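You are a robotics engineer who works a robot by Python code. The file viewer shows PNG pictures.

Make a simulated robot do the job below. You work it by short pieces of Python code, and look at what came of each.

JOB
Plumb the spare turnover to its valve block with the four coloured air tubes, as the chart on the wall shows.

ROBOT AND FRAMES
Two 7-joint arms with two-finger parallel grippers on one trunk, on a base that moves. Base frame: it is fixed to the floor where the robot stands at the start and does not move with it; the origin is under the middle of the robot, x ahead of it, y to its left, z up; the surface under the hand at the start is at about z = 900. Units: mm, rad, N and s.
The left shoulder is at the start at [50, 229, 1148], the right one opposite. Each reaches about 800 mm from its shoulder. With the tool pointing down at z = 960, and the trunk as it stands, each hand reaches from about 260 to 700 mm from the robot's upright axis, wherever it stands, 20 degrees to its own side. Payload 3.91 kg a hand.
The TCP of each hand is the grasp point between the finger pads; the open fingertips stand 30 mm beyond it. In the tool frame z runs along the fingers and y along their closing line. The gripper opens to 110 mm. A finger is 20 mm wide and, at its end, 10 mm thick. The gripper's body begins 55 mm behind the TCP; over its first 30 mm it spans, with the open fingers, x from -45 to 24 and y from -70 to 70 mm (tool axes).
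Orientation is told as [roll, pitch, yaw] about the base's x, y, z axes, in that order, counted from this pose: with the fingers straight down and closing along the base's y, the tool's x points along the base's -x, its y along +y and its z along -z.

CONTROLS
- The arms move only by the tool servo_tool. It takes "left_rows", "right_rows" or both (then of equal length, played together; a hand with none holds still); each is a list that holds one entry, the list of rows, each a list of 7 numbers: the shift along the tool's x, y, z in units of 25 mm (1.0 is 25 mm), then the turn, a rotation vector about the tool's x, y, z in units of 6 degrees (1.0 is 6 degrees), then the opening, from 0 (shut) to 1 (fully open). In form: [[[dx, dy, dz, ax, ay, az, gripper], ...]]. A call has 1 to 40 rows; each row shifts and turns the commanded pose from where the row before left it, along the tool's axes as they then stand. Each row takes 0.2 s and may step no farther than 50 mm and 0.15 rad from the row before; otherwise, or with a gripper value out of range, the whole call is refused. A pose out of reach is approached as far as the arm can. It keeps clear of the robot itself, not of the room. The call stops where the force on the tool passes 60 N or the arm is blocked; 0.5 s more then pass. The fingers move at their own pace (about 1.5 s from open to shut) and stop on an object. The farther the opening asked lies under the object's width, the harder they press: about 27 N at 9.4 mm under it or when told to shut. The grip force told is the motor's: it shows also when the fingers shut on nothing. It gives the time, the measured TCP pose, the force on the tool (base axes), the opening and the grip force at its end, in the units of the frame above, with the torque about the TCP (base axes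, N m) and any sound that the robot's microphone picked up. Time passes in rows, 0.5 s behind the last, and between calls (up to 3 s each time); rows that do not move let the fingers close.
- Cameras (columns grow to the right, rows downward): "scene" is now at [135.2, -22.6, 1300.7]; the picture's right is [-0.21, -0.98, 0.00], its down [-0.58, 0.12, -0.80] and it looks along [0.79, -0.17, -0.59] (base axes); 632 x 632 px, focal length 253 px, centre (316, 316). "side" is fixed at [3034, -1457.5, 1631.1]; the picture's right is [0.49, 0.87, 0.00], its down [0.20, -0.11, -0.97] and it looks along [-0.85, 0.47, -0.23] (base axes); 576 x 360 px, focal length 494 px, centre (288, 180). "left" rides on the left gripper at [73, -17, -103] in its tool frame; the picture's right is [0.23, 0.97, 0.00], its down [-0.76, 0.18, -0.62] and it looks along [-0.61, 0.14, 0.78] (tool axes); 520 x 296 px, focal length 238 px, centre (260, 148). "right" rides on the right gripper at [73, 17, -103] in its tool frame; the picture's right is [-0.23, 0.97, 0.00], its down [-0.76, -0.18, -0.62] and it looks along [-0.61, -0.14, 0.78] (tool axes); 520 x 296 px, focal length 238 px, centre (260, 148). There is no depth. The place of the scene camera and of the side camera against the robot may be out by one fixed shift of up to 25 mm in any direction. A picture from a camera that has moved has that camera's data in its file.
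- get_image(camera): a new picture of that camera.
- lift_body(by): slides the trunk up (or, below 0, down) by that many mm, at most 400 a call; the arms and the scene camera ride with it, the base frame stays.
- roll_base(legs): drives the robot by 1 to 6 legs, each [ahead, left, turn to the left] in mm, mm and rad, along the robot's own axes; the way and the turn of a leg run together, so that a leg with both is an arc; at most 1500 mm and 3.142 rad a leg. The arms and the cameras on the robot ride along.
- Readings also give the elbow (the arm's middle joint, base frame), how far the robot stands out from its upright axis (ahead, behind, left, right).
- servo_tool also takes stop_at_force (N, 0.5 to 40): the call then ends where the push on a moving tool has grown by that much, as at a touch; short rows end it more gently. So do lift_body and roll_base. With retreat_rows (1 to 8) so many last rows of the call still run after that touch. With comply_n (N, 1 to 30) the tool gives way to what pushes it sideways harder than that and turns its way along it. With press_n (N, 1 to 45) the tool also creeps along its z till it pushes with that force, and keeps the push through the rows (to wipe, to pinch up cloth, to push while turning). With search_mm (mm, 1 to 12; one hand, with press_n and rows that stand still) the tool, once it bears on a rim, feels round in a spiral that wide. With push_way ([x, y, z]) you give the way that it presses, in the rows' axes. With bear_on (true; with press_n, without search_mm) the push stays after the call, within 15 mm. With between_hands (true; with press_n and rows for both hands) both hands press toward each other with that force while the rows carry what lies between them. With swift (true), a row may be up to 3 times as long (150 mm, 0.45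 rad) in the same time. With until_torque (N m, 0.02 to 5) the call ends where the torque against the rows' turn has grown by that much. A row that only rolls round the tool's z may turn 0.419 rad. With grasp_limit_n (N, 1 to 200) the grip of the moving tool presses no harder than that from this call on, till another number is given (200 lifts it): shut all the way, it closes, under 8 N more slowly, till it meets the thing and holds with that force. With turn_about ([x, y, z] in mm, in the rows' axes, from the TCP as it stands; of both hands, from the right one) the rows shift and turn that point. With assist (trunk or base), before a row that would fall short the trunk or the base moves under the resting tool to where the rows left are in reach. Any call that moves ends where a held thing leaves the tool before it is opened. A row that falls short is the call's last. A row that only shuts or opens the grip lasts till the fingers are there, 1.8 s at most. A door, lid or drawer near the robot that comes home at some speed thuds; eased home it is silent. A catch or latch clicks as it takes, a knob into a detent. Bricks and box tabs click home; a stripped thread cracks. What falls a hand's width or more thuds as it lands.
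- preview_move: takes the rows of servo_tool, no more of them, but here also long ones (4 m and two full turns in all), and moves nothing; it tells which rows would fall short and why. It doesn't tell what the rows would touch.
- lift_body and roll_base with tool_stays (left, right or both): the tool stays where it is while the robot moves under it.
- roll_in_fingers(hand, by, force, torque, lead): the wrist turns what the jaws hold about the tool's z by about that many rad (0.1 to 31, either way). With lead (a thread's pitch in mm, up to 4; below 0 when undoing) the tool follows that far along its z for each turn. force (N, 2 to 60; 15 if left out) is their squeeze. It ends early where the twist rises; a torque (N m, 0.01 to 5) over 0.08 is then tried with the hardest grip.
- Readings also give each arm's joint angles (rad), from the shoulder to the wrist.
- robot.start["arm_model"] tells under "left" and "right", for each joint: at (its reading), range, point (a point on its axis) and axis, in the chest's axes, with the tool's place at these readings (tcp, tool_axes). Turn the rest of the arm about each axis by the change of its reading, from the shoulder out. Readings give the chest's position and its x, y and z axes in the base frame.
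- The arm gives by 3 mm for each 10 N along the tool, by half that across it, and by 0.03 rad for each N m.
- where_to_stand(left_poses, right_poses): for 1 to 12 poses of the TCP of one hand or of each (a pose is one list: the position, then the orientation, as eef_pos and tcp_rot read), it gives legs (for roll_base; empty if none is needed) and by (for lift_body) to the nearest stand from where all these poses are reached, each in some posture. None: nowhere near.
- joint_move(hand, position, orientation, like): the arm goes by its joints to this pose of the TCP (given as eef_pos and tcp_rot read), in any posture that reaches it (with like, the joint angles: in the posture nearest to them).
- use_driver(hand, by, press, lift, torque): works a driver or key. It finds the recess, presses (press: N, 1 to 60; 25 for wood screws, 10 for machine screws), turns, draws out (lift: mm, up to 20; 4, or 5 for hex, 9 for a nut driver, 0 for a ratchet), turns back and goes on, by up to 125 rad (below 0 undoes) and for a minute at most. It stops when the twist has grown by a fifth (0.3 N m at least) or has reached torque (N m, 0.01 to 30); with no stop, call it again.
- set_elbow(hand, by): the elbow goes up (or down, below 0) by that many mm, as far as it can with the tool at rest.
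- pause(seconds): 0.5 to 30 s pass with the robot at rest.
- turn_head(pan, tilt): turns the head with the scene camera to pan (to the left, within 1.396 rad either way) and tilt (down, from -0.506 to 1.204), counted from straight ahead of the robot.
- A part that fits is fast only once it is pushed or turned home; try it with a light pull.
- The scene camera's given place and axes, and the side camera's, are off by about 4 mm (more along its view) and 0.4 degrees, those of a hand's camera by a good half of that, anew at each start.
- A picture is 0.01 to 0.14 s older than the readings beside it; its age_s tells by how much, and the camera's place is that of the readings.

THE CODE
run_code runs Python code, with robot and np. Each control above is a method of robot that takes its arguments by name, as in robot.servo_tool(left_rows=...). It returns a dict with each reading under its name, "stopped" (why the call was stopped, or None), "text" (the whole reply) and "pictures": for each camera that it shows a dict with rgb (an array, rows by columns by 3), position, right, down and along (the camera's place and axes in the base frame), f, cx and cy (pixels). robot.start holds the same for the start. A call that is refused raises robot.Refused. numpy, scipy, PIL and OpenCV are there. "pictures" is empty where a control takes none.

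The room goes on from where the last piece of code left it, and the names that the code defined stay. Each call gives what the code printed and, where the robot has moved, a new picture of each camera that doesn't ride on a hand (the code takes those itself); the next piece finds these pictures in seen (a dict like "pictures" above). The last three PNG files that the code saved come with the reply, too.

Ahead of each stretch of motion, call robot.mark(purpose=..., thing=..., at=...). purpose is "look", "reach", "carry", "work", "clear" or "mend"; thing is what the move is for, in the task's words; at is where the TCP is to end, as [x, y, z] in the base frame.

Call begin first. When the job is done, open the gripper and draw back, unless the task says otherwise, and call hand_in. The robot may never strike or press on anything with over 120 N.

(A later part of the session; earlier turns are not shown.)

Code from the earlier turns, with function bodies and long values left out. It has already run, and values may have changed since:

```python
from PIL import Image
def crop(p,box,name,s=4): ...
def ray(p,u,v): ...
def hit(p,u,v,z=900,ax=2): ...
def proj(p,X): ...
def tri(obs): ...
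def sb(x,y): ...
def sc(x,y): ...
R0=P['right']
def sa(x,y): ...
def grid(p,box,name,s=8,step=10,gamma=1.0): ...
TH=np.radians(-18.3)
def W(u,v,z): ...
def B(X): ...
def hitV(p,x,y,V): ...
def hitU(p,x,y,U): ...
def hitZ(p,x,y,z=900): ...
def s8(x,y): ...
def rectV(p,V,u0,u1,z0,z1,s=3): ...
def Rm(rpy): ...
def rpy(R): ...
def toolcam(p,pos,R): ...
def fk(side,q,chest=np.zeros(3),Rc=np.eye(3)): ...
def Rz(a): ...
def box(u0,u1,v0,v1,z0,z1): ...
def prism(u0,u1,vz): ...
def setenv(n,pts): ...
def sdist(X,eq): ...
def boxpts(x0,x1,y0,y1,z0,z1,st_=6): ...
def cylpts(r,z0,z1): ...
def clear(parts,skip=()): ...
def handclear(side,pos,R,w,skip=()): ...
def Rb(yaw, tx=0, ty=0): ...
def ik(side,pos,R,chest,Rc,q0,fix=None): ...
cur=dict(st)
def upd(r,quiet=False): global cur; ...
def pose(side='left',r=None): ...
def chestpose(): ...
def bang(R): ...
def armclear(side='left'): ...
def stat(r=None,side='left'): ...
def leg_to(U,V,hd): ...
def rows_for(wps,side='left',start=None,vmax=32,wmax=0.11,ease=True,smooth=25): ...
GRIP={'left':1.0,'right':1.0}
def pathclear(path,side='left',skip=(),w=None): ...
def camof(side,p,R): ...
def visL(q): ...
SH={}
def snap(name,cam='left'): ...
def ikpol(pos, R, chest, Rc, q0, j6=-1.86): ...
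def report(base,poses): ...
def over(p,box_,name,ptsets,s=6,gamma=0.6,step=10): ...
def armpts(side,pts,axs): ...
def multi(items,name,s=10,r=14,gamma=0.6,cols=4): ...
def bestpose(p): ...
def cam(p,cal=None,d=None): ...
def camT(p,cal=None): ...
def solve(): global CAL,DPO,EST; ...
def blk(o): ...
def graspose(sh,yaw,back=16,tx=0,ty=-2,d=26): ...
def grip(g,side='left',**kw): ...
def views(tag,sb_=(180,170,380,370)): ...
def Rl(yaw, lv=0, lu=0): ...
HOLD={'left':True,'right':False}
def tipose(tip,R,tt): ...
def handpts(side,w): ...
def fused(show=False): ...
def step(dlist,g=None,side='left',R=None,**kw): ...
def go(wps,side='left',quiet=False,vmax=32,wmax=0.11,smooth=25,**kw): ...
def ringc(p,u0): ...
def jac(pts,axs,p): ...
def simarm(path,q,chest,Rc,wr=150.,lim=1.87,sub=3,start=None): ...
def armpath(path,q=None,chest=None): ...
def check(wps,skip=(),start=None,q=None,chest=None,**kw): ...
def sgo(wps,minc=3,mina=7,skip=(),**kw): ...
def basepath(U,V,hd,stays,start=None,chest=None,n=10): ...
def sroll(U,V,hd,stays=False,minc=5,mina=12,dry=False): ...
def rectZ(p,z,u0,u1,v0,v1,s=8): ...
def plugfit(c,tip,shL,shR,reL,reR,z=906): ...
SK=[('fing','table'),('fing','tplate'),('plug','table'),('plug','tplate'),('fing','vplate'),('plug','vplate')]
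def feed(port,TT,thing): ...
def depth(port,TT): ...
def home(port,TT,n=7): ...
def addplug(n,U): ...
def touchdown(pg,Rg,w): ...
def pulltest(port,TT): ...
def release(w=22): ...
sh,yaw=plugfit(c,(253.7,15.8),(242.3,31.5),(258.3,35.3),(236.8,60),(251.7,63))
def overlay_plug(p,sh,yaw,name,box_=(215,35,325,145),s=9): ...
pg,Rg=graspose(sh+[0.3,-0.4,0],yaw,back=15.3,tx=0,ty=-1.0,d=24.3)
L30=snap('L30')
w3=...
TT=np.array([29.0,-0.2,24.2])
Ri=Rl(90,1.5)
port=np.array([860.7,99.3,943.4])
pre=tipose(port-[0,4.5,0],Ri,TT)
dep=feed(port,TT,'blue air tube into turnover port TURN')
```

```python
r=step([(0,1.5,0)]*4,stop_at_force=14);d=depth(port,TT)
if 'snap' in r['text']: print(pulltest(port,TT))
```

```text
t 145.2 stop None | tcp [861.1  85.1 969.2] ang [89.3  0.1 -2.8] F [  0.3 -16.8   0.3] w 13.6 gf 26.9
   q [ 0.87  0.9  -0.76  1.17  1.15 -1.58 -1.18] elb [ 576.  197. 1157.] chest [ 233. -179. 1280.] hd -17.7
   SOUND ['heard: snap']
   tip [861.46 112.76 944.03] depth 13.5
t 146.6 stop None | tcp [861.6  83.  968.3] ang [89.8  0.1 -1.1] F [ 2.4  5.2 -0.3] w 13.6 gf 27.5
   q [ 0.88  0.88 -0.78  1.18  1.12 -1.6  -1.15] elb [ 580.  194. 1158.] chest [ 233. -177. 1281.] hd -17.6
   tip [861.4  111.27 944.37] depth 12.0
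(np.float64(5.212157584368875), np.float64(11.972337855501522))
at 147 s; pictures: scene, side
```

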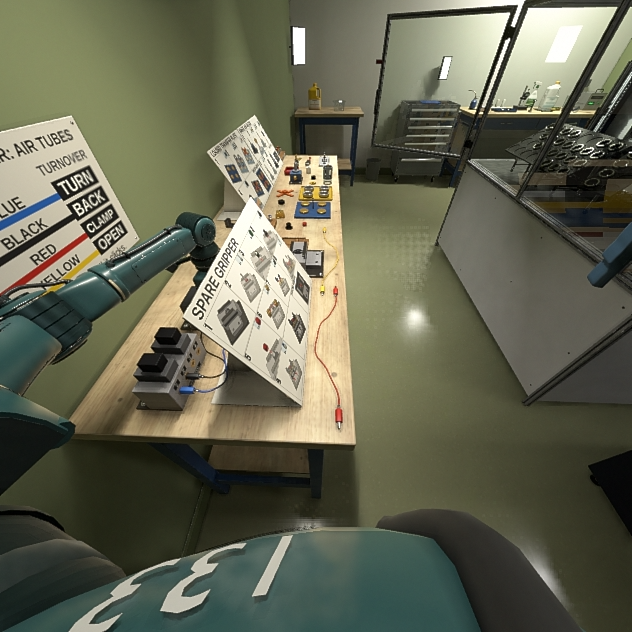

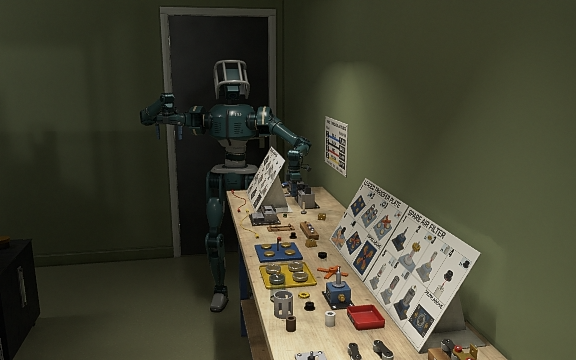

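```python
robot.mark(purpose='clear',thing='blue air tube',at=list(map(float,W(830,85,1040))))
release();addplug('pTURN',861)
S=snap('S33','scene');grid(S,(290,215,370,445),'a.png',5,gamma=0.9)
print(hitZ(R0,161.5,68,906),hitZ(R0,164.3,85,906))
class Sim:
    def __init__(s):
        s.p,s.R=pose();s.g=GRIP['left'];s.q=np.array(cur['left_joint angles']);s.ch=chestpose()
    def mv(s,wps,skip=SK,**kw):
        _,_,_,o=check(wps,skip,start=(s.p,s.R,s.g),q=s.q,chest=s.ch,**kw);s.p,s.R,s.g=wps[-1][:3];s.q=o[-1][0];s.o=o
    def roll(s,U,V,hd,stays=False):
        bp=basepath(U,V,hd,stays,start=(s.p,s.R),chest=s.ch);ac,err,o=armpath(bp,s.q,s.ch)
        print('ROLL',(U,V,hd),'hand',pathclear([x[:3] for x in bp],skip=SK)[:2],'arm',ac[:2],'err',round(err,1),'tcp',B(bp[-1][0]).round())
        s.p,s.R=bp[-1][:2];s.ch=bp[-1][3:5];s.q=o[-1][0]
m=Sim()
m.mv([(W(861,79,1005),Rl(90,2),0.2),(W(845,78,1030),Rl(100,2),0.22),(W(815,80,1040),Rl(115,2),0.25)])
m.roll(-40,-200,-17.7)
pr=W(598,-218,930.3);Rr=Rl(181,0,-1)
m.mv([(W(500,-10,1040),Rl(150,0,-3),0.3),(W(520,-190,1020),Rl(178,0,-3),0.3),(pr+[0,0,50],Rr,0.3),(pr,Rr,0.22)])
m.mv([(pr+[0,0,40],Rr,0),(W(580,-215,1120),Rl(180,0,-10),0),(W(520,-205,1320),Rl(180,0,-22),0)])
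m.mv([(W(480,-120,1325),Rl(180,0,-22),0),(W(480,200,1325),Rl(180,0,-22),0),(W(560,240,1325),Rl(180,0,-22),0)])
m.roll(250,-200,-17.7)
m.mv([(W(830,238,1270),Rl(180,0,-20),0),(W(800,235,1200),Rl(180,0,-15),0)])
m.roll(110,-195,-17.7)
m.mv([(W(640,225,1075),Rl(178,0,-8),0),(W(665,170,1066),Rl(150,0,-4),0),(W(685,68,1064),Rl(100,2,0),0),(W(672,65,970),Rl(90,2,0),0)])
```

```text
t 147.2 stop None | tcp [861.6  83.1 968.4] ang [89.8  0.1 -1.3] F [3.  1.4 0.4] w 13.6 gf 26.8
   q [ 0.87  0.89 -0.77  1.18  1.12 -1.59 -1.15] elb [ 579.  195. 1159.] chest [ 233. -178. 1281.] hd -17.7
t 147.8 stop None | tcp [859.7  83.7 967. ] ang [89.8  0.1 -1.3] F [ 0.5 -0.7  0. ] w 21.4 gf 0.1
   q [ 0.87  0.89 -0.77  1.19  1.12 -1.59 -1.15] elb [ 580.  194. 1156.] chest [ 233. -178. 1281.] hd -17.6
[ 570.16 -218.05  906.  ] [ 594.45 -218.2   906.  ]
rows 7 hand [(3.0, ('fing', 'pTURN'), 0), (6.1, ('fing', 'tu'), 0), (6.5, ('fing', 'tu2'), 0)] 
     arm [(23.9, ('wrist', 'sign'), 1), (36.5, ('elbow', 'chart'), 6), (41.5, ('elbow', 'wall'), 6)] err 0.0 q [ 0.82  1.03 -0.65  1.51  1.22 -1.75 -0.55] elb [ 557.  232. 1177.]
ROLL (-40, -200, -17.7) hand [(8.0, ('body', 'sign'), 7), (14.9, ('fing', 'valve2'), 3)] arm [(38.7, ('elbow', 'chart'), 0), (39.3, ('wrist', 'sign'), 8)] err 0.0 tcp [ 542.   57. 1040.]
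rows 18 hand [(15.8, ('body', 'sign'), 1), (21.6, ('flange', 'sign'), 0), (28.4, ('fing', 'vb'), 0)] 
     arm [(43.1, ('wrist', 'sign'), 4), (62.0, ('fore', 'sign'), 0), (63.9, ('elbow', 'wall'), 0)] err 0.0 q [ 1.1   0.21 -1.    0.72  0.93 -1.49  0.73] elb [ 357.  -36. 1152.]
rows 14 hand [(53.4, ('fing', 'sign'), 0), (61.7, ('body', 'sign'), 0), (65.1, ('body', 'g1'), 0)] 
     arm [(73.4, ('fore', 'sign'), 0), (114.5, ('fore', 'g1'), 0), (129.0, ('wrist', 'sign'), 0)] err 0.0 q [ 1.97  0.54 -1.45  1.48  1.51 -1.8   1.22] elb [ 362.   62. 1389.]
rows 17 hand [(32.0, ('body', 'chart'), 16), (33.0, ('body', 'wall'), 16), (52.0, ('flange', 'wall'), 16)] 
     arm [(-4.0, ('elbow', 'wall'), 12), (-1.1, ('fore', 'wall'), 13), (24.0, ('upper', 'wall'), 12)] err 54.4 q [ 2.81  1.24 -2.47  1.22  1.71 -1.59  0.14] elb [ 214.  263. 1381.]
ROLL (250, -200, -17.7) hand [(32.0, ('body', 'chart'), 0), (33.0, ('body', 'wall'), 0)] arm [(14.0, ('fore', 'wall'), 0), (18.4, ('elbow', 'chart'), 9)] err 0.0 tcp [ 850.  240. 1325.]
rows 6 hand [(28.4, ('body', 'chart'), 0), (33.4, ('body', 'wall'), 0), (49.3, ('flange', 'chart'), 1)] 
     arm [(-12.3, ('elbow', 'wall'), 5), (-11.8, ('fore', 'wall'), 5), (-3.0, ('fore', 'chart'), 4)] err 0.0 q [ 2.9   1.61 -2.53  1.57  1.45 -1.69  0.26] elb [ 476.  294. 1275.]
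ROLL (110, -195, -17.7) hand [(28.0, ('body', 'chart'), 9), (33.0, ('body', 'wall'), 9)] arm [(-17.3, ('elbow', 'wall'), 9), (-16.8, ('fore', 'wall'), 9)] err 0.0 tcp [ 660.  240. 1200.]
rows 21 hand [(7.0, ('fing', 'p2'), 20), (7.3, ('fing', 'sol2'), 14), (10.7, ('fing', 'sol1'), 9)] 
     arm [(-20.0, ('elbow', 'wall'), 3), (-17.1, ('fore', 'wall'), 3), (11.1, ('wrist', 'sign'), 19)] err 6.7 q [ 1.92  1.05 -2.48  1.54  1.83 -0.97 -0.93] elb [ 460.  210. 1322.]
at 148 s; pictures: scene, side, a.png
```

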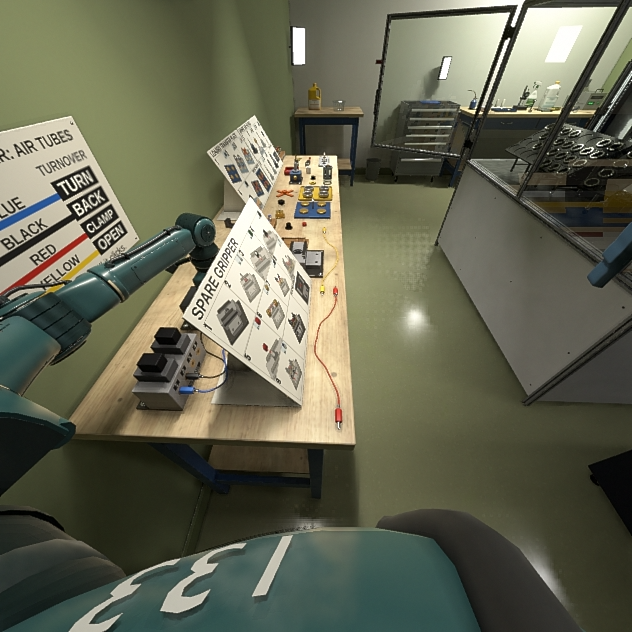

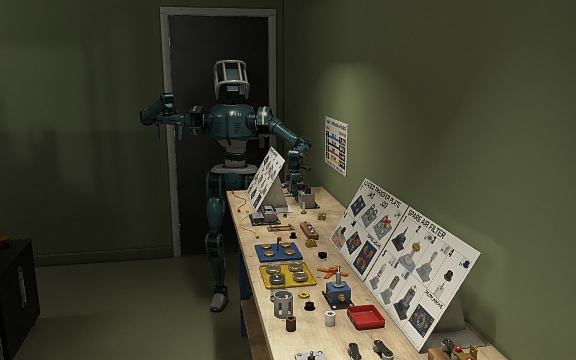

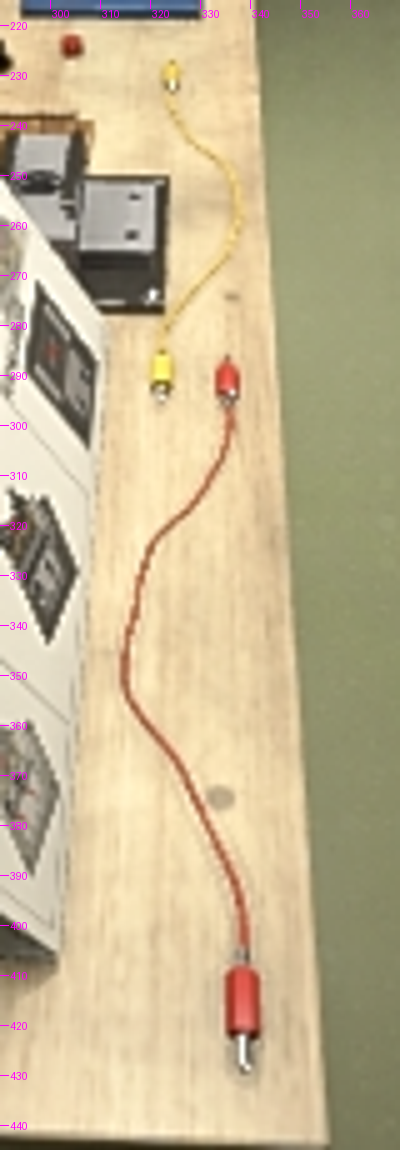

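```python
def redsim(st1,st2,tilt=58,zc=1240):
    m=Sim();HOLD['left']=False
    m.mv([(W(861,79,1005),Rl(90,2),0.2),(W(845,78,1035),Rl(100,2),0.22),(W(815,84,1045),Rl(115,2),0.25)])
    m.roll(*st1)
    pr=W(585.5,-218,930.3);Rr=Rl(181,0,-1)
    m.mv([(W(500,-10,1045),Rl(150,0,-3),0.3),(W(520,-190,1020),Rl(178,0,-3),0.3),(pr+[0,0,50],Rr,0.3),(pr,Rr,0.22)])
    HOLD['left']=True
    m.mv([(pr+[0,0,40],Rr,0),(W(590,-215,1100),Rl(180,0,-25),0),(W(520,-210,zc),Rl(180,0,-tilt),0)])
    m.mv([(W(450,-170,zc),Rl(180,0,-tilt),0),(W(450,180,zc),Rl(180,0,-tilt),0),(W(520,238,zc),Rl(180,0,-tilt),0),(W(740,238,zc),Rl(180,0,-tilt),0)])
    m.roll(*st2)
    m.mv([(W(820,238,zc-10),Rl(180,0,-tilt),0),(W(760,235,1150),Rl(180,0,-35),0),(W(640,225,1070),Rl(178,0,-8),0)])
    m.mv([(W(665,170,1066),Rl(150,0,-4),0),(W(685,68,1064),Rl(100,2,0),0),(W(672,65,970),Rl(90,2,0),0)]);HOLD['left']=False
redsim((-45,-200,-17.7),(30,-200,-17.7))
```

```text
rows 7 hand [(3.0, ('fing', 'pTURN'), 0), (6.1, ('fing', 'tu'), 0), (6.5, ('fing', 'tu2'), 0)] 
     arm [(23.6, ('wrist', 'sign'), 1), (34.5, ('elbow', 'chart'), 6), (39.5, ('elbow', 'wall'), 6)] err 0.0 q [ 0.82  1.04 -0.65  1.51  1.23 -1.76 -0.56] elb [ 557.  234. 1179.]
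ROLL (-45, -200, -17.7) hand [(9.0, ('body', 'sign'), 7), (11.3, ('fing', 'valve2'), 3)] arm [(36.8, ('elbow', 'chart'), 0), (41.8, ('elbow', 'wall'), 0)] err 0.0 tcp [ 537.   61. 1045.]
rows 17 hand [(16.5, ('body', 'sign'), 1), (26.2, ('flange', 'sign'), 0), (33.4, ('fing', 'vb'), 0)] 
     arm [(46.0, ('wrist', 'sign'), 4), (62.2, ('elbow', 'wall'), 0), (66.9, ('fore', 'sign'), 0)] err 0.0 q [ 1.08  0.23 -1.    0.79  0.92 -1.51  0.76] elb [ 351.  -28. 1146.]
rows 12 hand [(53.4, ('fing', 'sign'), 0), (61.7, ('body', 'sign'), 0), (61.7, ('plug', 'sign'), 0)] 
     arm [(75.1, ('fore', 'sign'), 0), (118.4, ('fore', 'g1'), 0), (129.2, ('wrist', 'sign'), 0)] err 0.0 q [ 1.49  0.62 -1.28  2.01  0.57 -1.8   1.41] elb [ 373.   81. 1265.]
rows 25 hand [(30.0, ('body', 'chart'), 18), (35.0, ('body', 'wall'), 17), (49.0, ('flange', 'chart'), 19)] 
     arm [(-28.6, ('elbow', 'wall'), 11), (-27.8, ('fore', 'wall'), 17), (12.6, ('upper', 'wall'), 10)] err 2.4 q [ 1.73  1.2  -1.59  0.94  1.48 -0.7   0.07] elb [ 281.  232. 1301.]
ROLL (30, -200, -17.7) hand [(30.0, ('body', 'chart'), 0), (35.0, ('body', 'wall'), 0)] arm [(41.2, ('fore', 'wall'), 0), (41.8, ('fore', 'chart'), 9)] err 0.0 tcp [ 815.  238. 1240.]
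rows 10 hand [(30.1, ('body', 'chart'), 0), (35.1, ('body', 'wall'), 0), (43.2, ('fing', 'valve1'), 9)] 
     arm [(15.4, ('fore', 'wall'), 9), (21.0, ('elbow', 'wall'), 9), (38.6, ('fore', 'chart'), 7)] err 0.0 q [ 1.65  1.37 -1.75  1.26  1.59 -1.35  0.17] elb [ 316.  263. 1284.]
rows 17 hand [(3.5, ('plug', 'vb'), 14), (4.0, ('plug', 'sol2'), 10), (7.0, ('fing', 'p2'), 16)] 
     arm [(11.4, ('wrist', 'sign'), 15), (18.1, ('fore', 'wall'), 0), (23.4, ('elbow', 'wall'), 0)] err 0.0 q [ 1.43  0.96 -1.76  1.09  1.67 -1.25 -1.14] elb [ 404.  175. 1249.]
at 148 s; pictures: none, as the robot has not moved
```

```python
def redsim(st1,st2,tilt=58,zc=1240):
    m=Sim();HOLD['left']=False
    m.mv([(W(861,79,1005),Rl(90,2),0.2),(W(845,78,1035),Rl(100,2),0.22),(W(815,84,1045),Rl(115,2),0.25)])
    m.roll(-45,-182,-17.7);m.roll(*st1)
    pr=W(585.5,-218,930.3);Rr=Rl(181,0,-1)
    m.mv([(W(500,-120,1040),Rl(160,0,-3),0.3),(W(540,-205,1010),Rl(178,0,-3),0.3),(pr+[0,0,50],Rr,0.3),(pr,Rr,0.22)])
    HOLD['left']=True
    m.mv([(pr+[0,0,40],Rr,0),(W(590,-215,1100),Rl(180,0,-25),0),(W(520,-210,zc),Rl(180,0,-tilt),0)])
    m.mv([(W(450,-170,zc),Rl(180,0,-tilt),0),(W(450,180,zc),Rl(180,0,-tilt),0),(W(520,238,zc),Rl(180,0,-tilt),0),(W(660,238,zc),Rl(180,0,-tilt),0)])
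    m.roll(*st2)
    m.mv([(W(820,238,zc-10),Rl(180,0,-tilt),0),(W(760,235,1150),Rl(180,0,-35),0),(W(640,225,1070),Rl(178,0,-8),0)])
    m.mv([(W(665,170,1066),Rl(150,0,-4),0),(W(685,68,1064),Rl(100,2,0),0),(W(672,65,970),Rl(90,2,0),0)]);HOLD['left']=False
redsim((-85,-270,-17.7),(75,-270,-17.7))
```

```text
rows 7 hand [(3.0, ('fing', 'pTURN'), 0), (6.1, ('fing', 'tu'), 0), (6.5, ('fing', 'tu2'), 0)] 
     arm [(23.6, ('wrist', 'sign'), 1), (34.5, ('elbow', 'chart'), 6), (39.5, ('elbow', 'wall'), 6)] err 0.0 q [ 0.82  1.04 -0.65  1.51  1.23 -1.76 -0.56] elb [ 557.  234. 1179.]
ROLL (-45, -182, -17.7) hand [(11.3, ('fing', 'valve1'), 6), (11.3, ('fing', 'valve2'), 3)] arm [(35.0, ('elbow', 'chart'), 0), (40.0, ('elbow', 'wall'), 0)] err 0.0 tcp [ 537.   79. 1045.]
ROLL (-85, -270, -17.7) hand [(19.6, ('body', 'sign'), 6), (29.7, ('flange', 'sign'), 1)] arm [(48.7, ('wrist', 'sign'), 9), (52.7, ('elbow', 'wall'), 0)] err 0.0 tcp [ 497.   -9. 1045.]
rows 15 hand [(31.7, ('body', 'sign'), 0), (43.6, ('fing', 'sign'), 14), (56.3, ('flange', 'sign'), 0)] 
     arm [(47.8, ('wrist', 'sign'), 1), (92.3, ('fore', 'sign'), 14), (123.4, ('fore', 'g1'), 14)] err 0.0 q [ 1.1   0.28 -0.88  0.63  0.87 -1.48  0.54] elb [ 316.  -82. 1155.]
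rows 12 hand [(53.4, ('fing', 'sign'), 0), (61.7, ('body', 'sign'), 0), (61.7, ('plug', 'sign'), 0)] 
     arm [(93.3, ('fore', 'sign'), 0), (126.2, ('fore', 'g1'), 0), (128.5, ('wrist', 'sign'), 0)] err 0.0 q [ 1.17  0.73 -0.86  2.01  0.43 -1.74  1.08] elb [ 308.   49. 1197.]
rows 22 hand [(30.0, ('body', 'chart'), 17), (35.0, ('body', 'wall'), 17), (49.0, ('flange', 'chart'), 19)] 
     arm [(37.3, ('fore', 'wall'), 16), (42.9, ('elbow', 'wall'), 10), (45.4, ('wrist', 'chart'), 21)] err 0.0 q [ 1.19  1.29 -0.74  0.95  1.34 -0.87 -0.16] elb [ 215.  183. 1257.]
ROLL (75, -270, -17.7) hand [(30.0, ('body', 'chart'), 0), (35.0, ('body', 'wall'), 0)] arm [(45.4, ('wrist', 'chart'), 0), (50.4, ('wrist', 'wall'), 0)] err 0.0 tcp [ 820.  238. 1240.]
rows 10 hand [(30.1, ('body', 'chart'), 0), (35.1, ('body', 'wall'), 0), (43.2, ('fing', 'valve1'), 9)] 
     arm [(45.8, ('wrist', 'chart'), 0), (50.8, ('wrist', 'wall'), 0), (52.8, ('fore', 'chart'), 0)] err 0.0 q [ 0.91  1.54 -0.96  1.28  1.56 -1.38  0.01] elb [ 313.  219. 1273.]
rows 17 hand [(3.5, ('plug', 'vb'), 14), (4.0, ('plug', 'sol2'), 10), (7.0, ('fing', 'p2'), 16)] 
     arm [(12.4, ('wrist', 'sign'), 15), (29.4, ('fore', 'sign'), 15), (53.7, ('wrist', 'g1'), 16)] err 0.0 q [ 0.92  1.16 -1.03  1.28  1.39 -1.43 -1.2 ] elb [ 388.  161. 1204.]
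at 148 s; pictures: none, as the robot has not moved
```

```python
def sroll2(stands,minc=5,mina=12,skip=()):
    ch=chestpose();start=pose();q=cur['left_joint angles'];legs=[]
    for U,V,hd in stands:
        bp=basepath(U,V,hd,False,start=start,chest=ch);pc=pathclear([x[:3] for x in bp],skip=skip);ac,err,o=armpath(bp,q,ch);print('roll hand',pc[:2],'arm',ac[:2])
        if pc[0][0]<minc or ac[0][0]<mina: raise RuntimeError('too close')
        c,Rc=ch;h=np.arctan2(Rc[1,0],Rc[0,0]);dh=np.radians(hd)+TH-h;d=Rz(-h)@(W(U,V,0)-c*[1,1,0]);k=1 if abs(dh)<1e-6 else (dh/2)/np.sin(dh/2);d=Rz(-dh/2)@d*k
        legs.append([float(d[0]),float(d[1]),float(dh)]);start=bp[-1][:2];ch=bp[-1][3:5];q=o[-1][0]
    return upd(robot.roll_base(legs=legs))
pr=W(585.5,-218,930.3);Rr=Rl(181,0,-1)
r=sgo([(W(861,79,1008),Rl(90,2),0.2),(W(848,78,1040),Rl(100,2),0.22),(W(815,80,1050),Rl(115,2),0.25)],vmax=26,minc=2)
robot.mark(purpose='reach',thing='red air tube',at=list(map(float,pr)))
r=sroll2([(-50,-180,-17.7),(-85,-270,-17.7)])
r=sgo([(W(497,-120,1040),Rl(160,0,-3),0.3),(W(540,-205,1010),Rl(178,0,-3),0.3),(pr+W(-3,0,50),Rr,0.3),(pr+[0,0,20],Rr,0.25)])
L34=snap('L34');overlay_plug(L34,np.array([570.2,-218,906]),180.3,'a.png')
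```

```text
rows 7 hand [(3.0, ('fing', 'pTURN'), 0), (6.0, ('fing', 'tu'), 0), (6.4, ('fing', 'tu2'), 0)] 
     arm [(24.3, ('wrist', 'sign'), 0), (36.3, ('elbow', 'chart'), 6), (41.3, ('elbow', 'wall'), 6)] err 0.0 q [ 0.84  1.03 -0.65  1.52  1.23 -1.78 -0.55] elb [ 559.  232. 1180.]
t 149.7 stop None | tcp [ 815.6   80.2 1051.9] ang [115.2   1.   -1.7] F [ 0.6 -0.   0.5] w 29.8 gf 0.0
   q [ 0.84  1.03 -0.64  1.51  1.22 -1.79 -0.55] elb [ 561.  229. 1176.] chest [ 233. -178. 1281.] hd -17.6
roll hand [(15.4, ('fing', 'sol2'), 4), (15.8, ('fing', 'sol1'), 6)] arm [(37.8, ('elbow', 'chart'), 0), (42.8, ('elbow', 'wall'), 0)]
roll hand [(19.6, ('body', 'sign'), 5), (30.5, ('flange', 'sign'), 1)] arm [(48.8, ('wrist', 'sign'), 9), (54.0, ('elbow', 'wall'), 0)]
t 153.1 stop None | tcp [ 497.7  -14.7 1051.9] ang [115.2   1.   -1.7] F [0.2 0.2 1. ] w 27.4 gf 0.1
   q [ 0.84  1.02 -0.64  1.51  1.22 -1.79 -0.55] elb [ 245.  137. 1178.] chest [ -85. -272. 1279.] hd -17.6
rows 15 hand [(19.8, ('fing', 'table'), 14), (31.2, ('body', 'sign'), 0), (52.0, ('fing', 'sign'), 14)] 
     arm [(47.1, ('wrist', 'sign'), 0), (93.8, ('fore', 'sign'), 7), (128.2, ('fore', 'g1'), 14)] err 0.0 q [ 1.11  0.31 -0.88  0.7   0.89 -1.54  0.57] elb [ 319.  -75. 1158.]
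t 156.5 stop None | tcp [ 586.7 -218.2  950.8] ang [181.1   0.1  -0.8] F [-0.3  0.   0. ] w 27.8 gf 0.0
   q [ 1.09  0.29 -0.79  0.69  0.8  -1.56  0.55] elb [ 315.  -80. 1156.] chest [ -86. -272. 1279.] hd -17.6
at 156 s; pictures: scene, side, a.png
```

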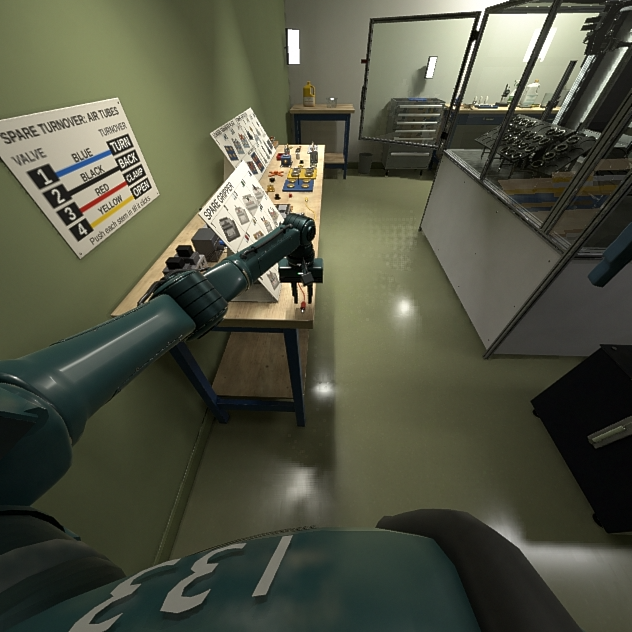

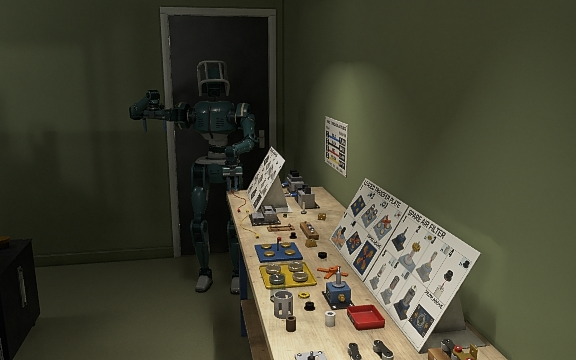

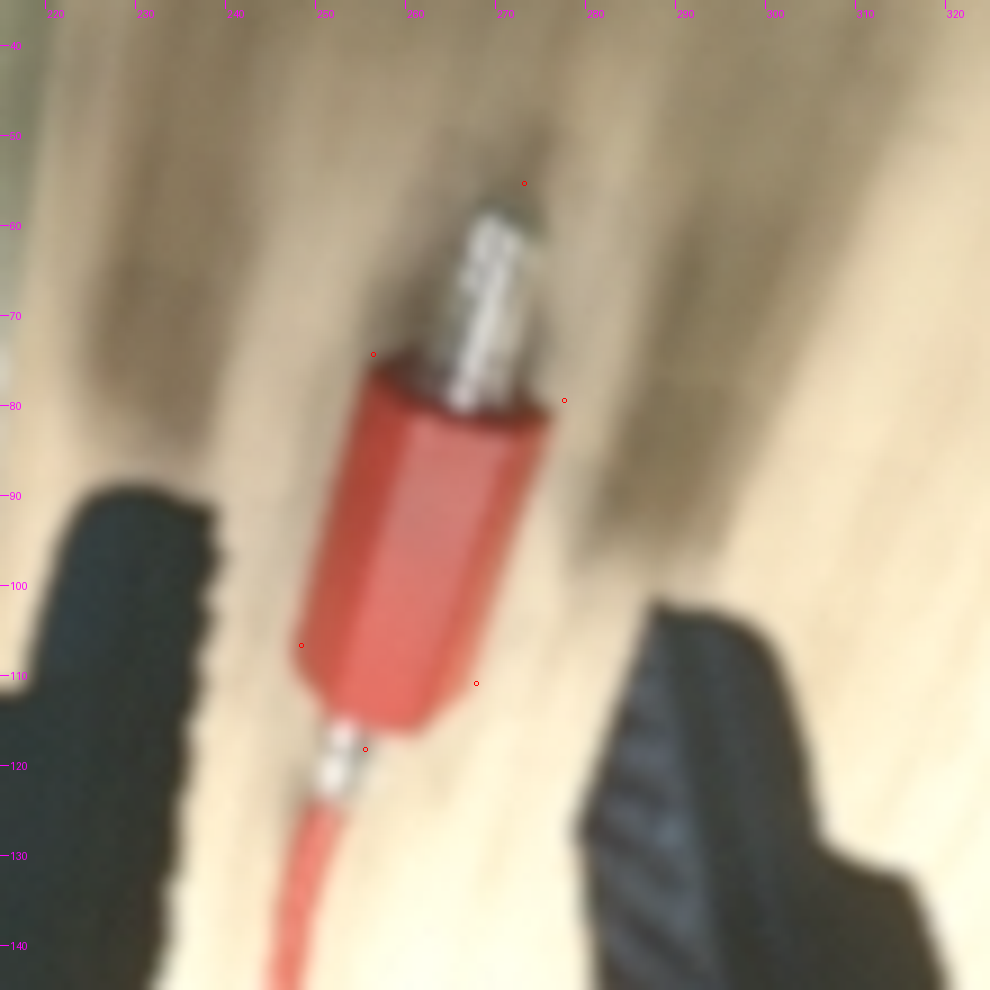

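```python
sh,yaw=plugfit(cam(L34),(271.5,58.5),(255.3,76.2),(276.5,81.3),(247,107.8),(266.8,112));yaw%=360
pg,Rg=graspose(sh,yaw,back=15.3,tx=0,ty=-1.0,d=24.3)
tg,Rgg=touchdown(pg,Rg,25)
L35=snap('L35');grid(L35,(230,50,300,150),'t.png',6,gamma=0.6)
robot.mark(purpose='carry',thing='red air tube to valve port 3',at=list(map(float,W(672.8,83,968))))
if cur['left_grip_width']>11:
    r=sgo([(pg+[0,0,15],Rg,0,8),(W(600,-210,1010),Rl(180,0,-10),0),(W(620,-205,1130),Rl(180,0,-35),0),(W(590,-205,1235),Rl(180,0,-55),0)],skip=SK,vmax=24,wmax=0.08)
    S=snap('S36','scene');grid(S,(180,80,400,360),'a.png',4,gamma=0.8)
    D=snap('D36','side');grid(D,(200,100,320,250),'b.png',7,gamma=0.6)
    L=snap('L36');grid(L,(0,0,520,296),'c.png',2,step=20)
```

```text
sh [ 571.55 -218.43  906.  ] len 23.7 stem 13.3 w 14.1 14.3 yaw 179.9 179.7
t 158.1 stop None | tcp [ 585.6 -219.2  929.9] ang [179.8  -0.1  -1.3] F [0.4 0.7 0.4] w 25.0 gf 0.2
   q [ 1.08  0.27 -0.79  0.64  0.79 -1.5   0.5 ] elb [ 314.  -85. 1147.] chest [ -86. -272. 1279.] hd -17.6
t 159.0 stop None | tcp [ 586.  -218.6  929.8] ang [179.8   0.   -1.3] F [-0.2 -2.1  4.1] w 13.6 gf 27.0
   q [ 1.08  0.27 -0.79  0.64  0.79 -1.5   0.5 ] elb [ 312.  -85. 1150.] chest [ -86. -273. 1279.] hd -17.6
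read [ 585.96 -218.57  929.8 ] cam [ 586.15 -219.28  930.53] fk [ 585.43 -218.43  929.3 ]
rows 17 hand [(49.2, ('fing', 'sign'), 0), (56.9, ('body', 'sign'), 0), (56.9, ('plug', 'sign'), 0)] 
     arm [(93.5, ('fore', 'sign'), 0), (123.8, ('wrist', 'sign'), 0), (124.5, ('fore', 'g1'), 0)] err 0.0 q [ 1.16  0.64 -0.77  1.71  0.42 -1.6   0.89] elb [ 314.   22. 1189.]
t 163.0 stop None | tcp [ 589.9 -204.5 1234.2] ang [180.   -0.5 -54.9] F [ 0.5 -0.3 -0.2] w 13.6 gf 27.2
   q [ 1.16  0.65 -0.79  1.71  0.43 -1.59  0.9 ] elb [ 313.   25. 1194.] chest [ -84. -273. 1282.] hd -17.6
at 163 s; pictures: scene, side, a.png, b.png, c.png
```

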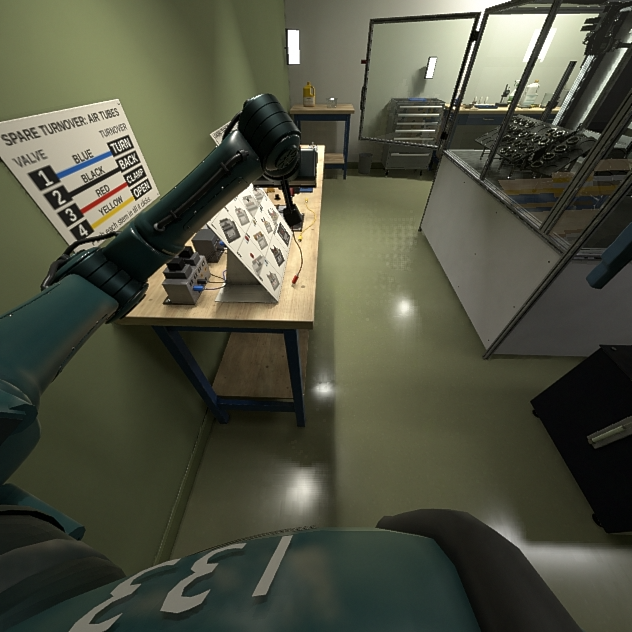

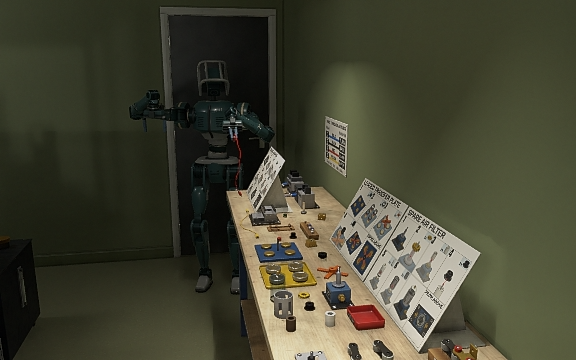

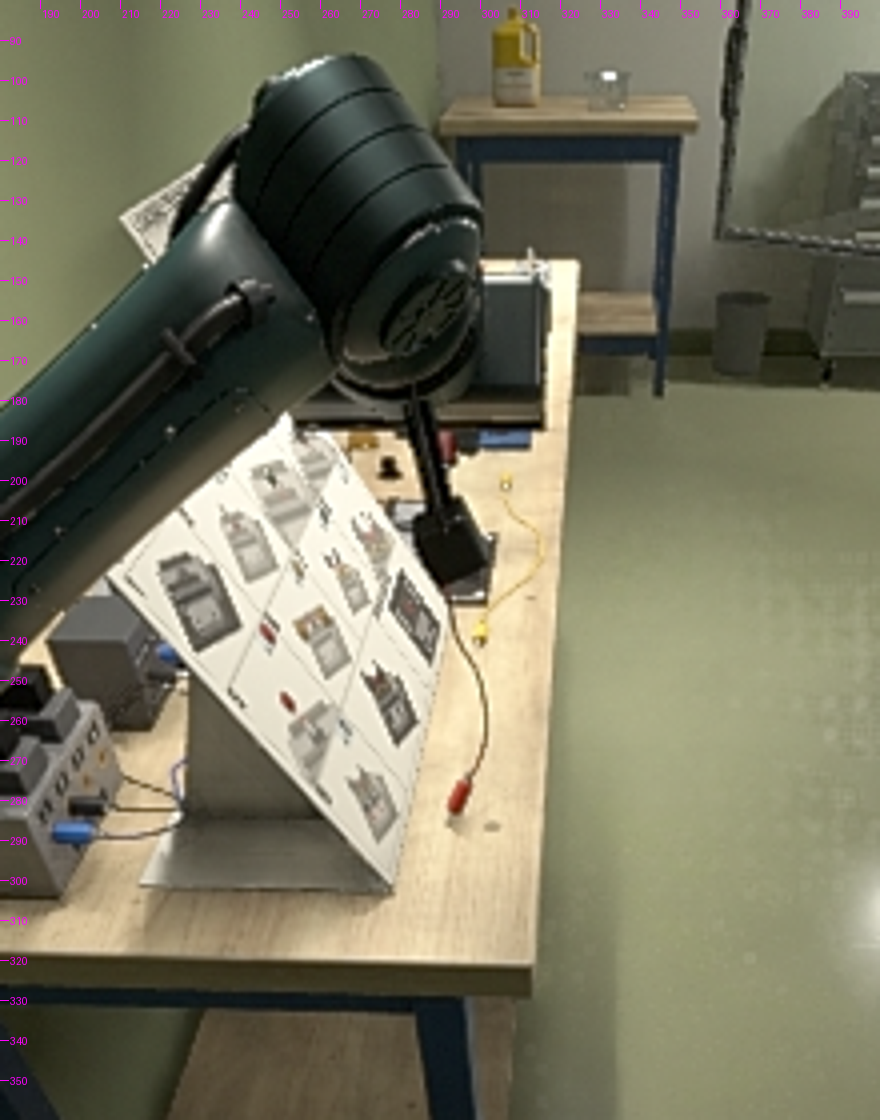

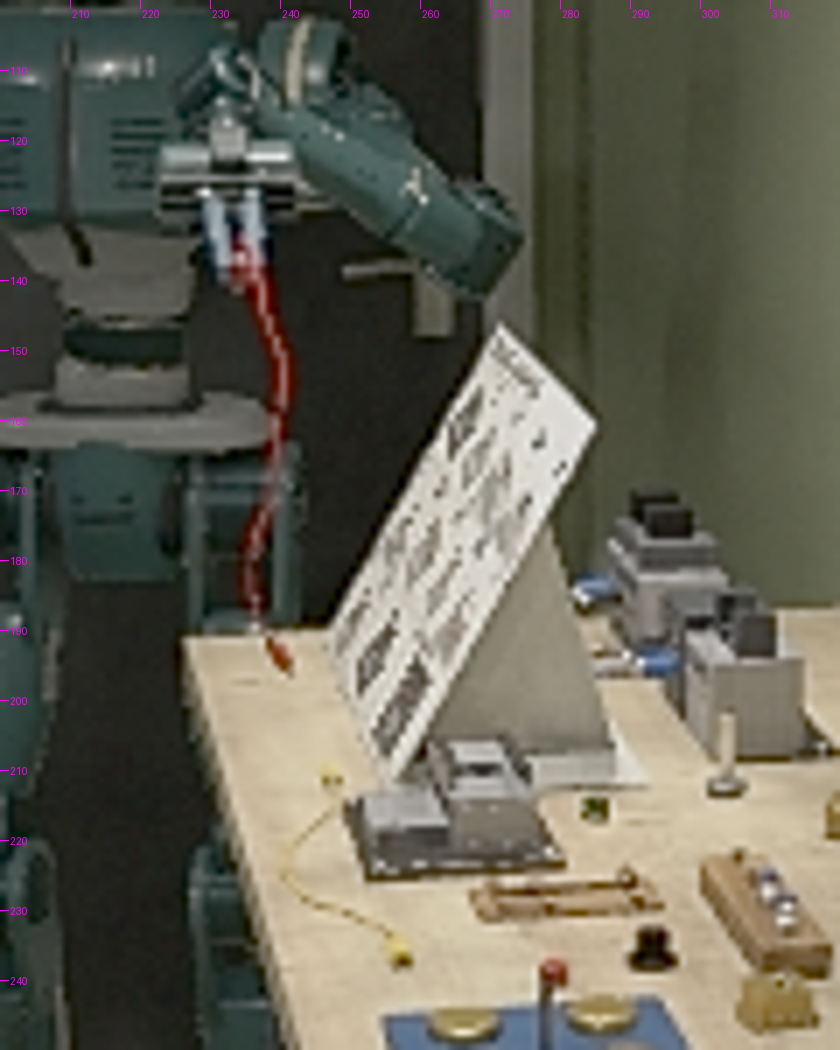

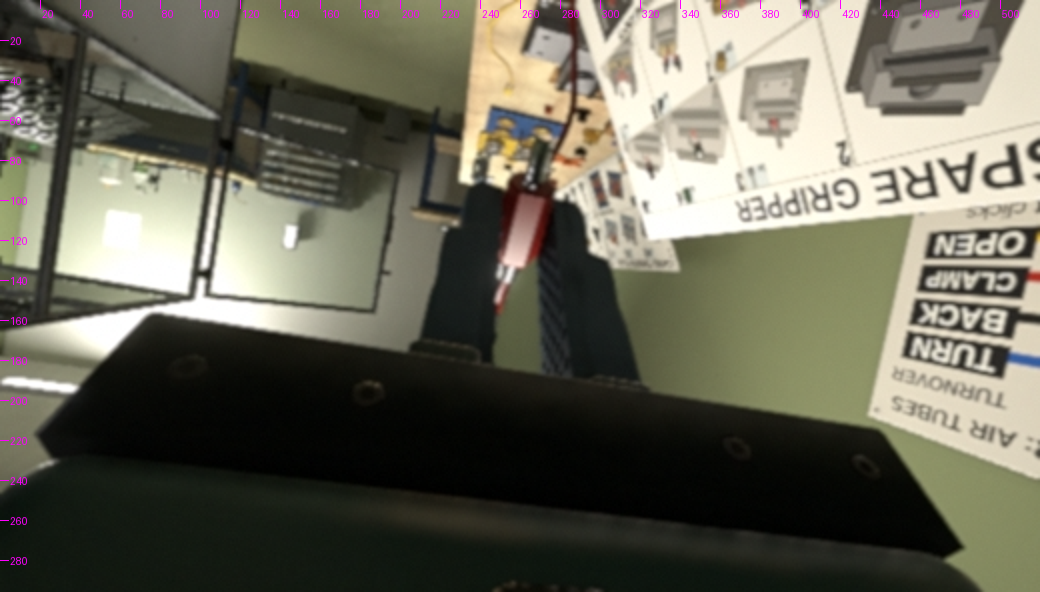

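```python
S=SH['S36'];D=SH['D36']
X,e=tri([(S,294.7,279),(D,239.8,193.5)]);print('body',B(X),e)
X,e=tri([(S,293,285),(D,241.8,197)]);print('tip',B(X),e)
X,e=tri([(S,300,237.8),(D,247.2,210.7)]);print('yellow ref',B(X),e)
print('shadow',hitZ(S,293,286.5,900),'yellow',hitZ(S,300,237.8,906),hitZ(SH['S33'],322.2,289,906),hitZ(SH['S33'],322.3,295.5,906))
```

```text
body [ 675.52 -187.87  925.31] [array([2.1, 0.5]), array([ 1.2, -0.3])]
tip [ 673.09 -179.12  903.45] [array([1.4, 0.3]), array([ 0.8, -0.2])]
yellow ref [ 961.15 -178.39  910.17] [array([1.6, 0.4]), array([ 1.3, -0.3])]
shadow [ 671.12 -174.72  900.  ] yellow [ 971.79 -170.95  906.  ] [ 971.29 -174.73  906.  ] [ 940.52 -175.87  906.  ]
at 163 s; pictures: none, as the robot has not moved
```

```python
Rc_=Rl(180,0,-55);zc=1272
w=[(W(560,-210,zc),Rc_,0),(W(455,-205,zc),Rc_,0),(W(445,-120,zc),Rc_,0),(W(445,170,zc),Rc_,0),(W(470,226,zc),Rc_,0),(W(660,226,zc),Rc_,0)]
r=sgo(w,vmax=28,smooth=100)
S=snap('S37','scene');grid(S,(60,60,320,340),'a.png',4,gamma=0.8)
D=snap('D37','side');grid(D,(260,100,360,230),'b.png',7,gamma=0.6)
L=snap('L37');grid(L,(0,0,520,296),'c.png',2,step=20)
```

```text
rows 34 hand [(42.0, ('body', 'chart'), 26), (47.0, ('body', 'wall'), 26), (61.0, ('flange', 'chart'), 28)] 
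     arm [(37.3, ('fore', 'wall'), 24), (43.4, ('elbow', 'wall'), 19), (58.5, ('wrist', 'chart'), 33)] err 0.0 q [ 1.47  1.27 -0.99  0.91  1.35 -0.98 -0.13] elb [ 225.  174. 1282.]
t 170.4 stop None | tcp [ 662.7  226.9 1269.9] ang [180.1   0.9 -55.1] F [-0.5  0.7  0. ] w 13.6 gf 27.3
   q [ 1.29  1.18 -0.59  0.88  1.17 -1.07 -0.19] elb [ 238.  161. 1259.] chest [ -86. -271. 1279.] hd -17.6
at 172 s; pictures: scene, side, a.png, b.png, c.png
```

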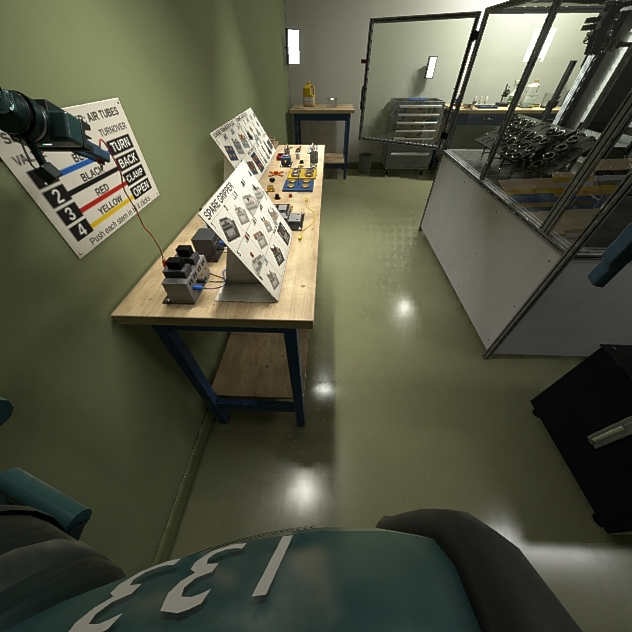

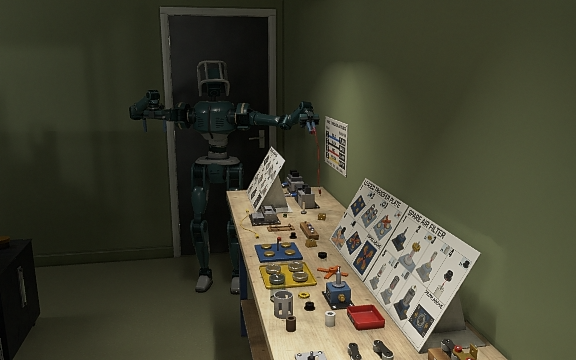

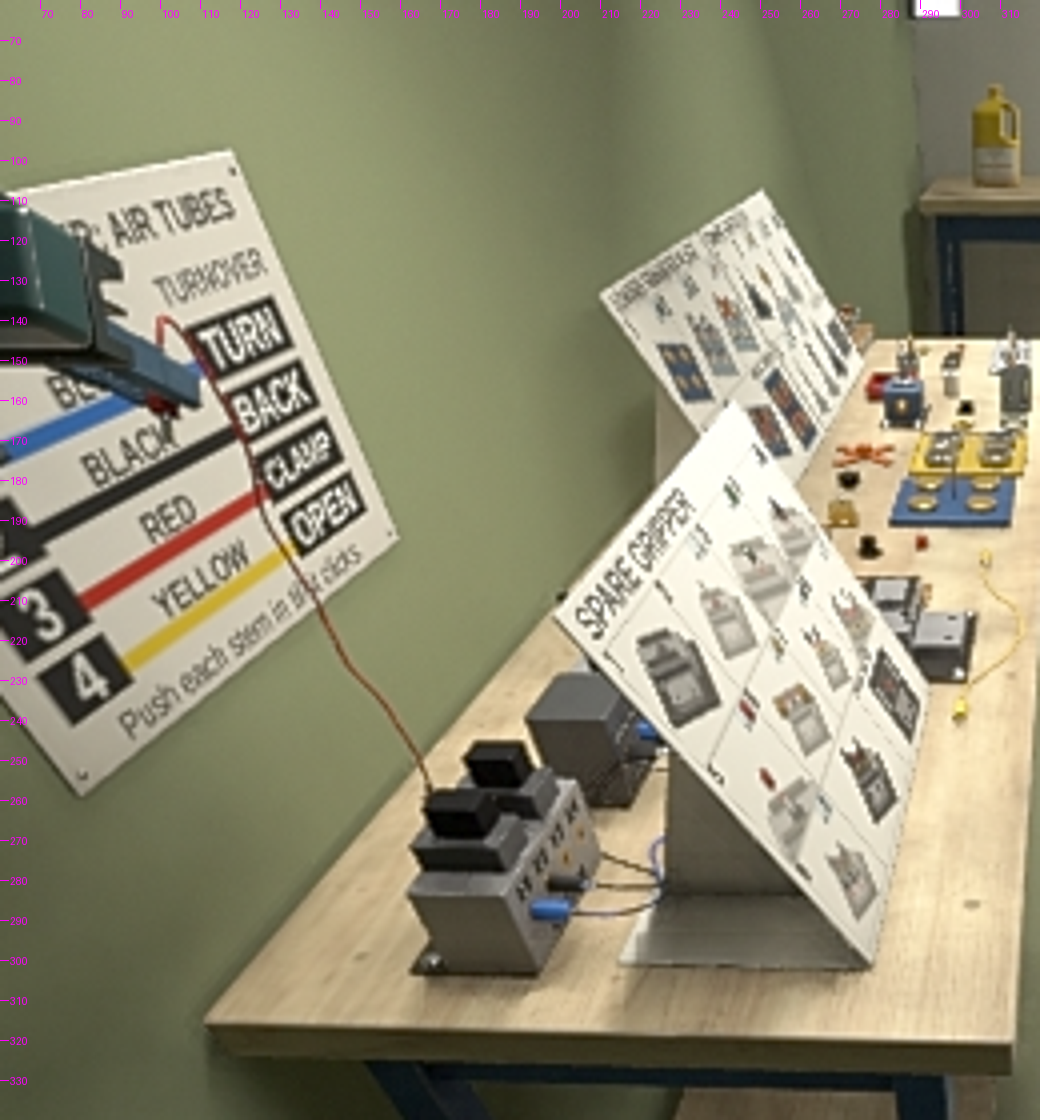

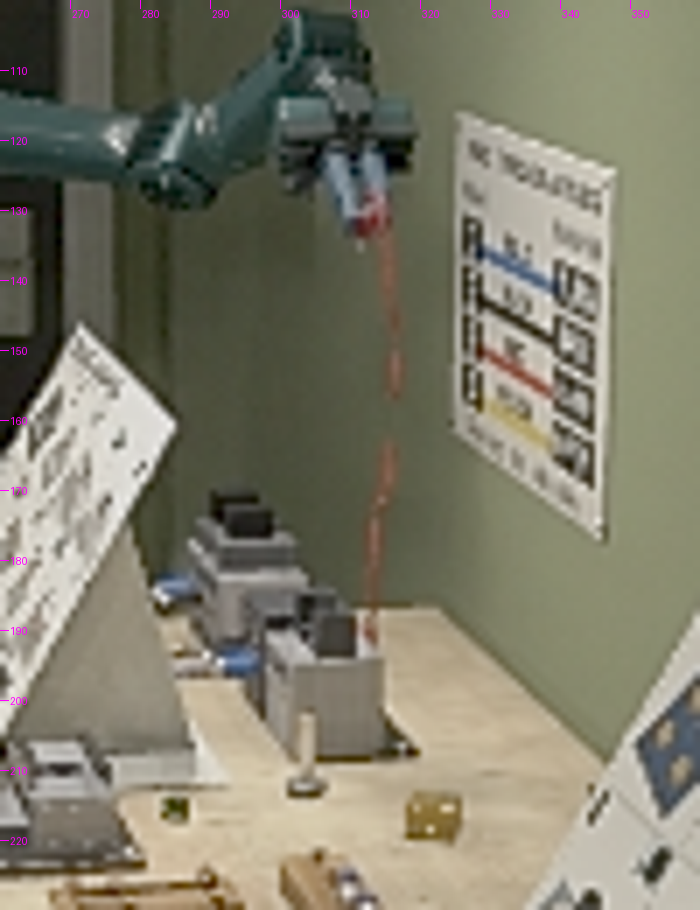

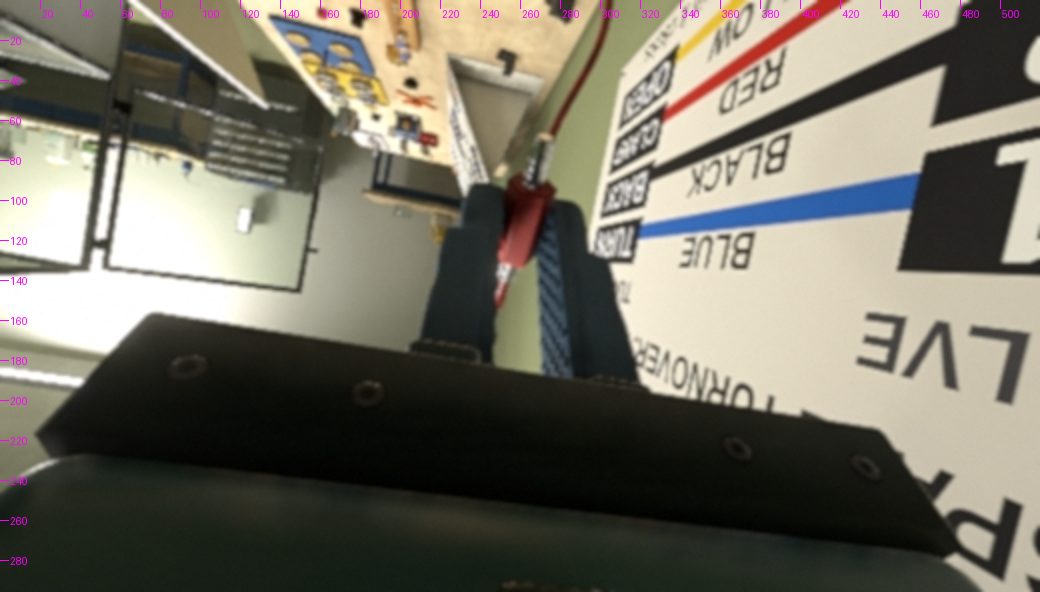

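```python
X,e=tri([(SH['S37'],167.5,258),(SH['D37'],312.7,187.5)]);print('ferrule',B(X),e)
r=sroll(95,-268,-17.7)
S=snap('S38','scene');grid(S,(40,80,300,360),'a.png',4,gamma=0.8)
D=snap('D38','side');grid(D,(280,110,370,230),'b.png',8,gamma=0.6)
```

```text
ferrule [714.22 220.22 956.63] [array([3.4, 2.2]), array([ 1.3, -1.4])]
roll hand [(37.6, ('body', 'chart'), 9), (42.6, ('body', 'wall'), 9)] arm [(52.7, ('wrist', 'chart'), 9), (56.4, ('wrist', 'wall'), 9), (61.3, ('fore', 'chart'), 9)] err 0.0 elb [ 421.  165. 1259.]
t 175.4 stop None | tcp [ 843.7  229.2 1269.9] ang [180.1   1.1 -55.1] F [ 0.1  0.1 -0.5] w 13.6 gf 26.6
   q [ 1.28  1.18 -0.59  0.88  1.17 -1.07 -0.19] elb [ 418.  165. 1259.] chest [  96. -270. 1280.] hd -17.7
at 176 s; pictures: scene, side, a.png, b.png
```

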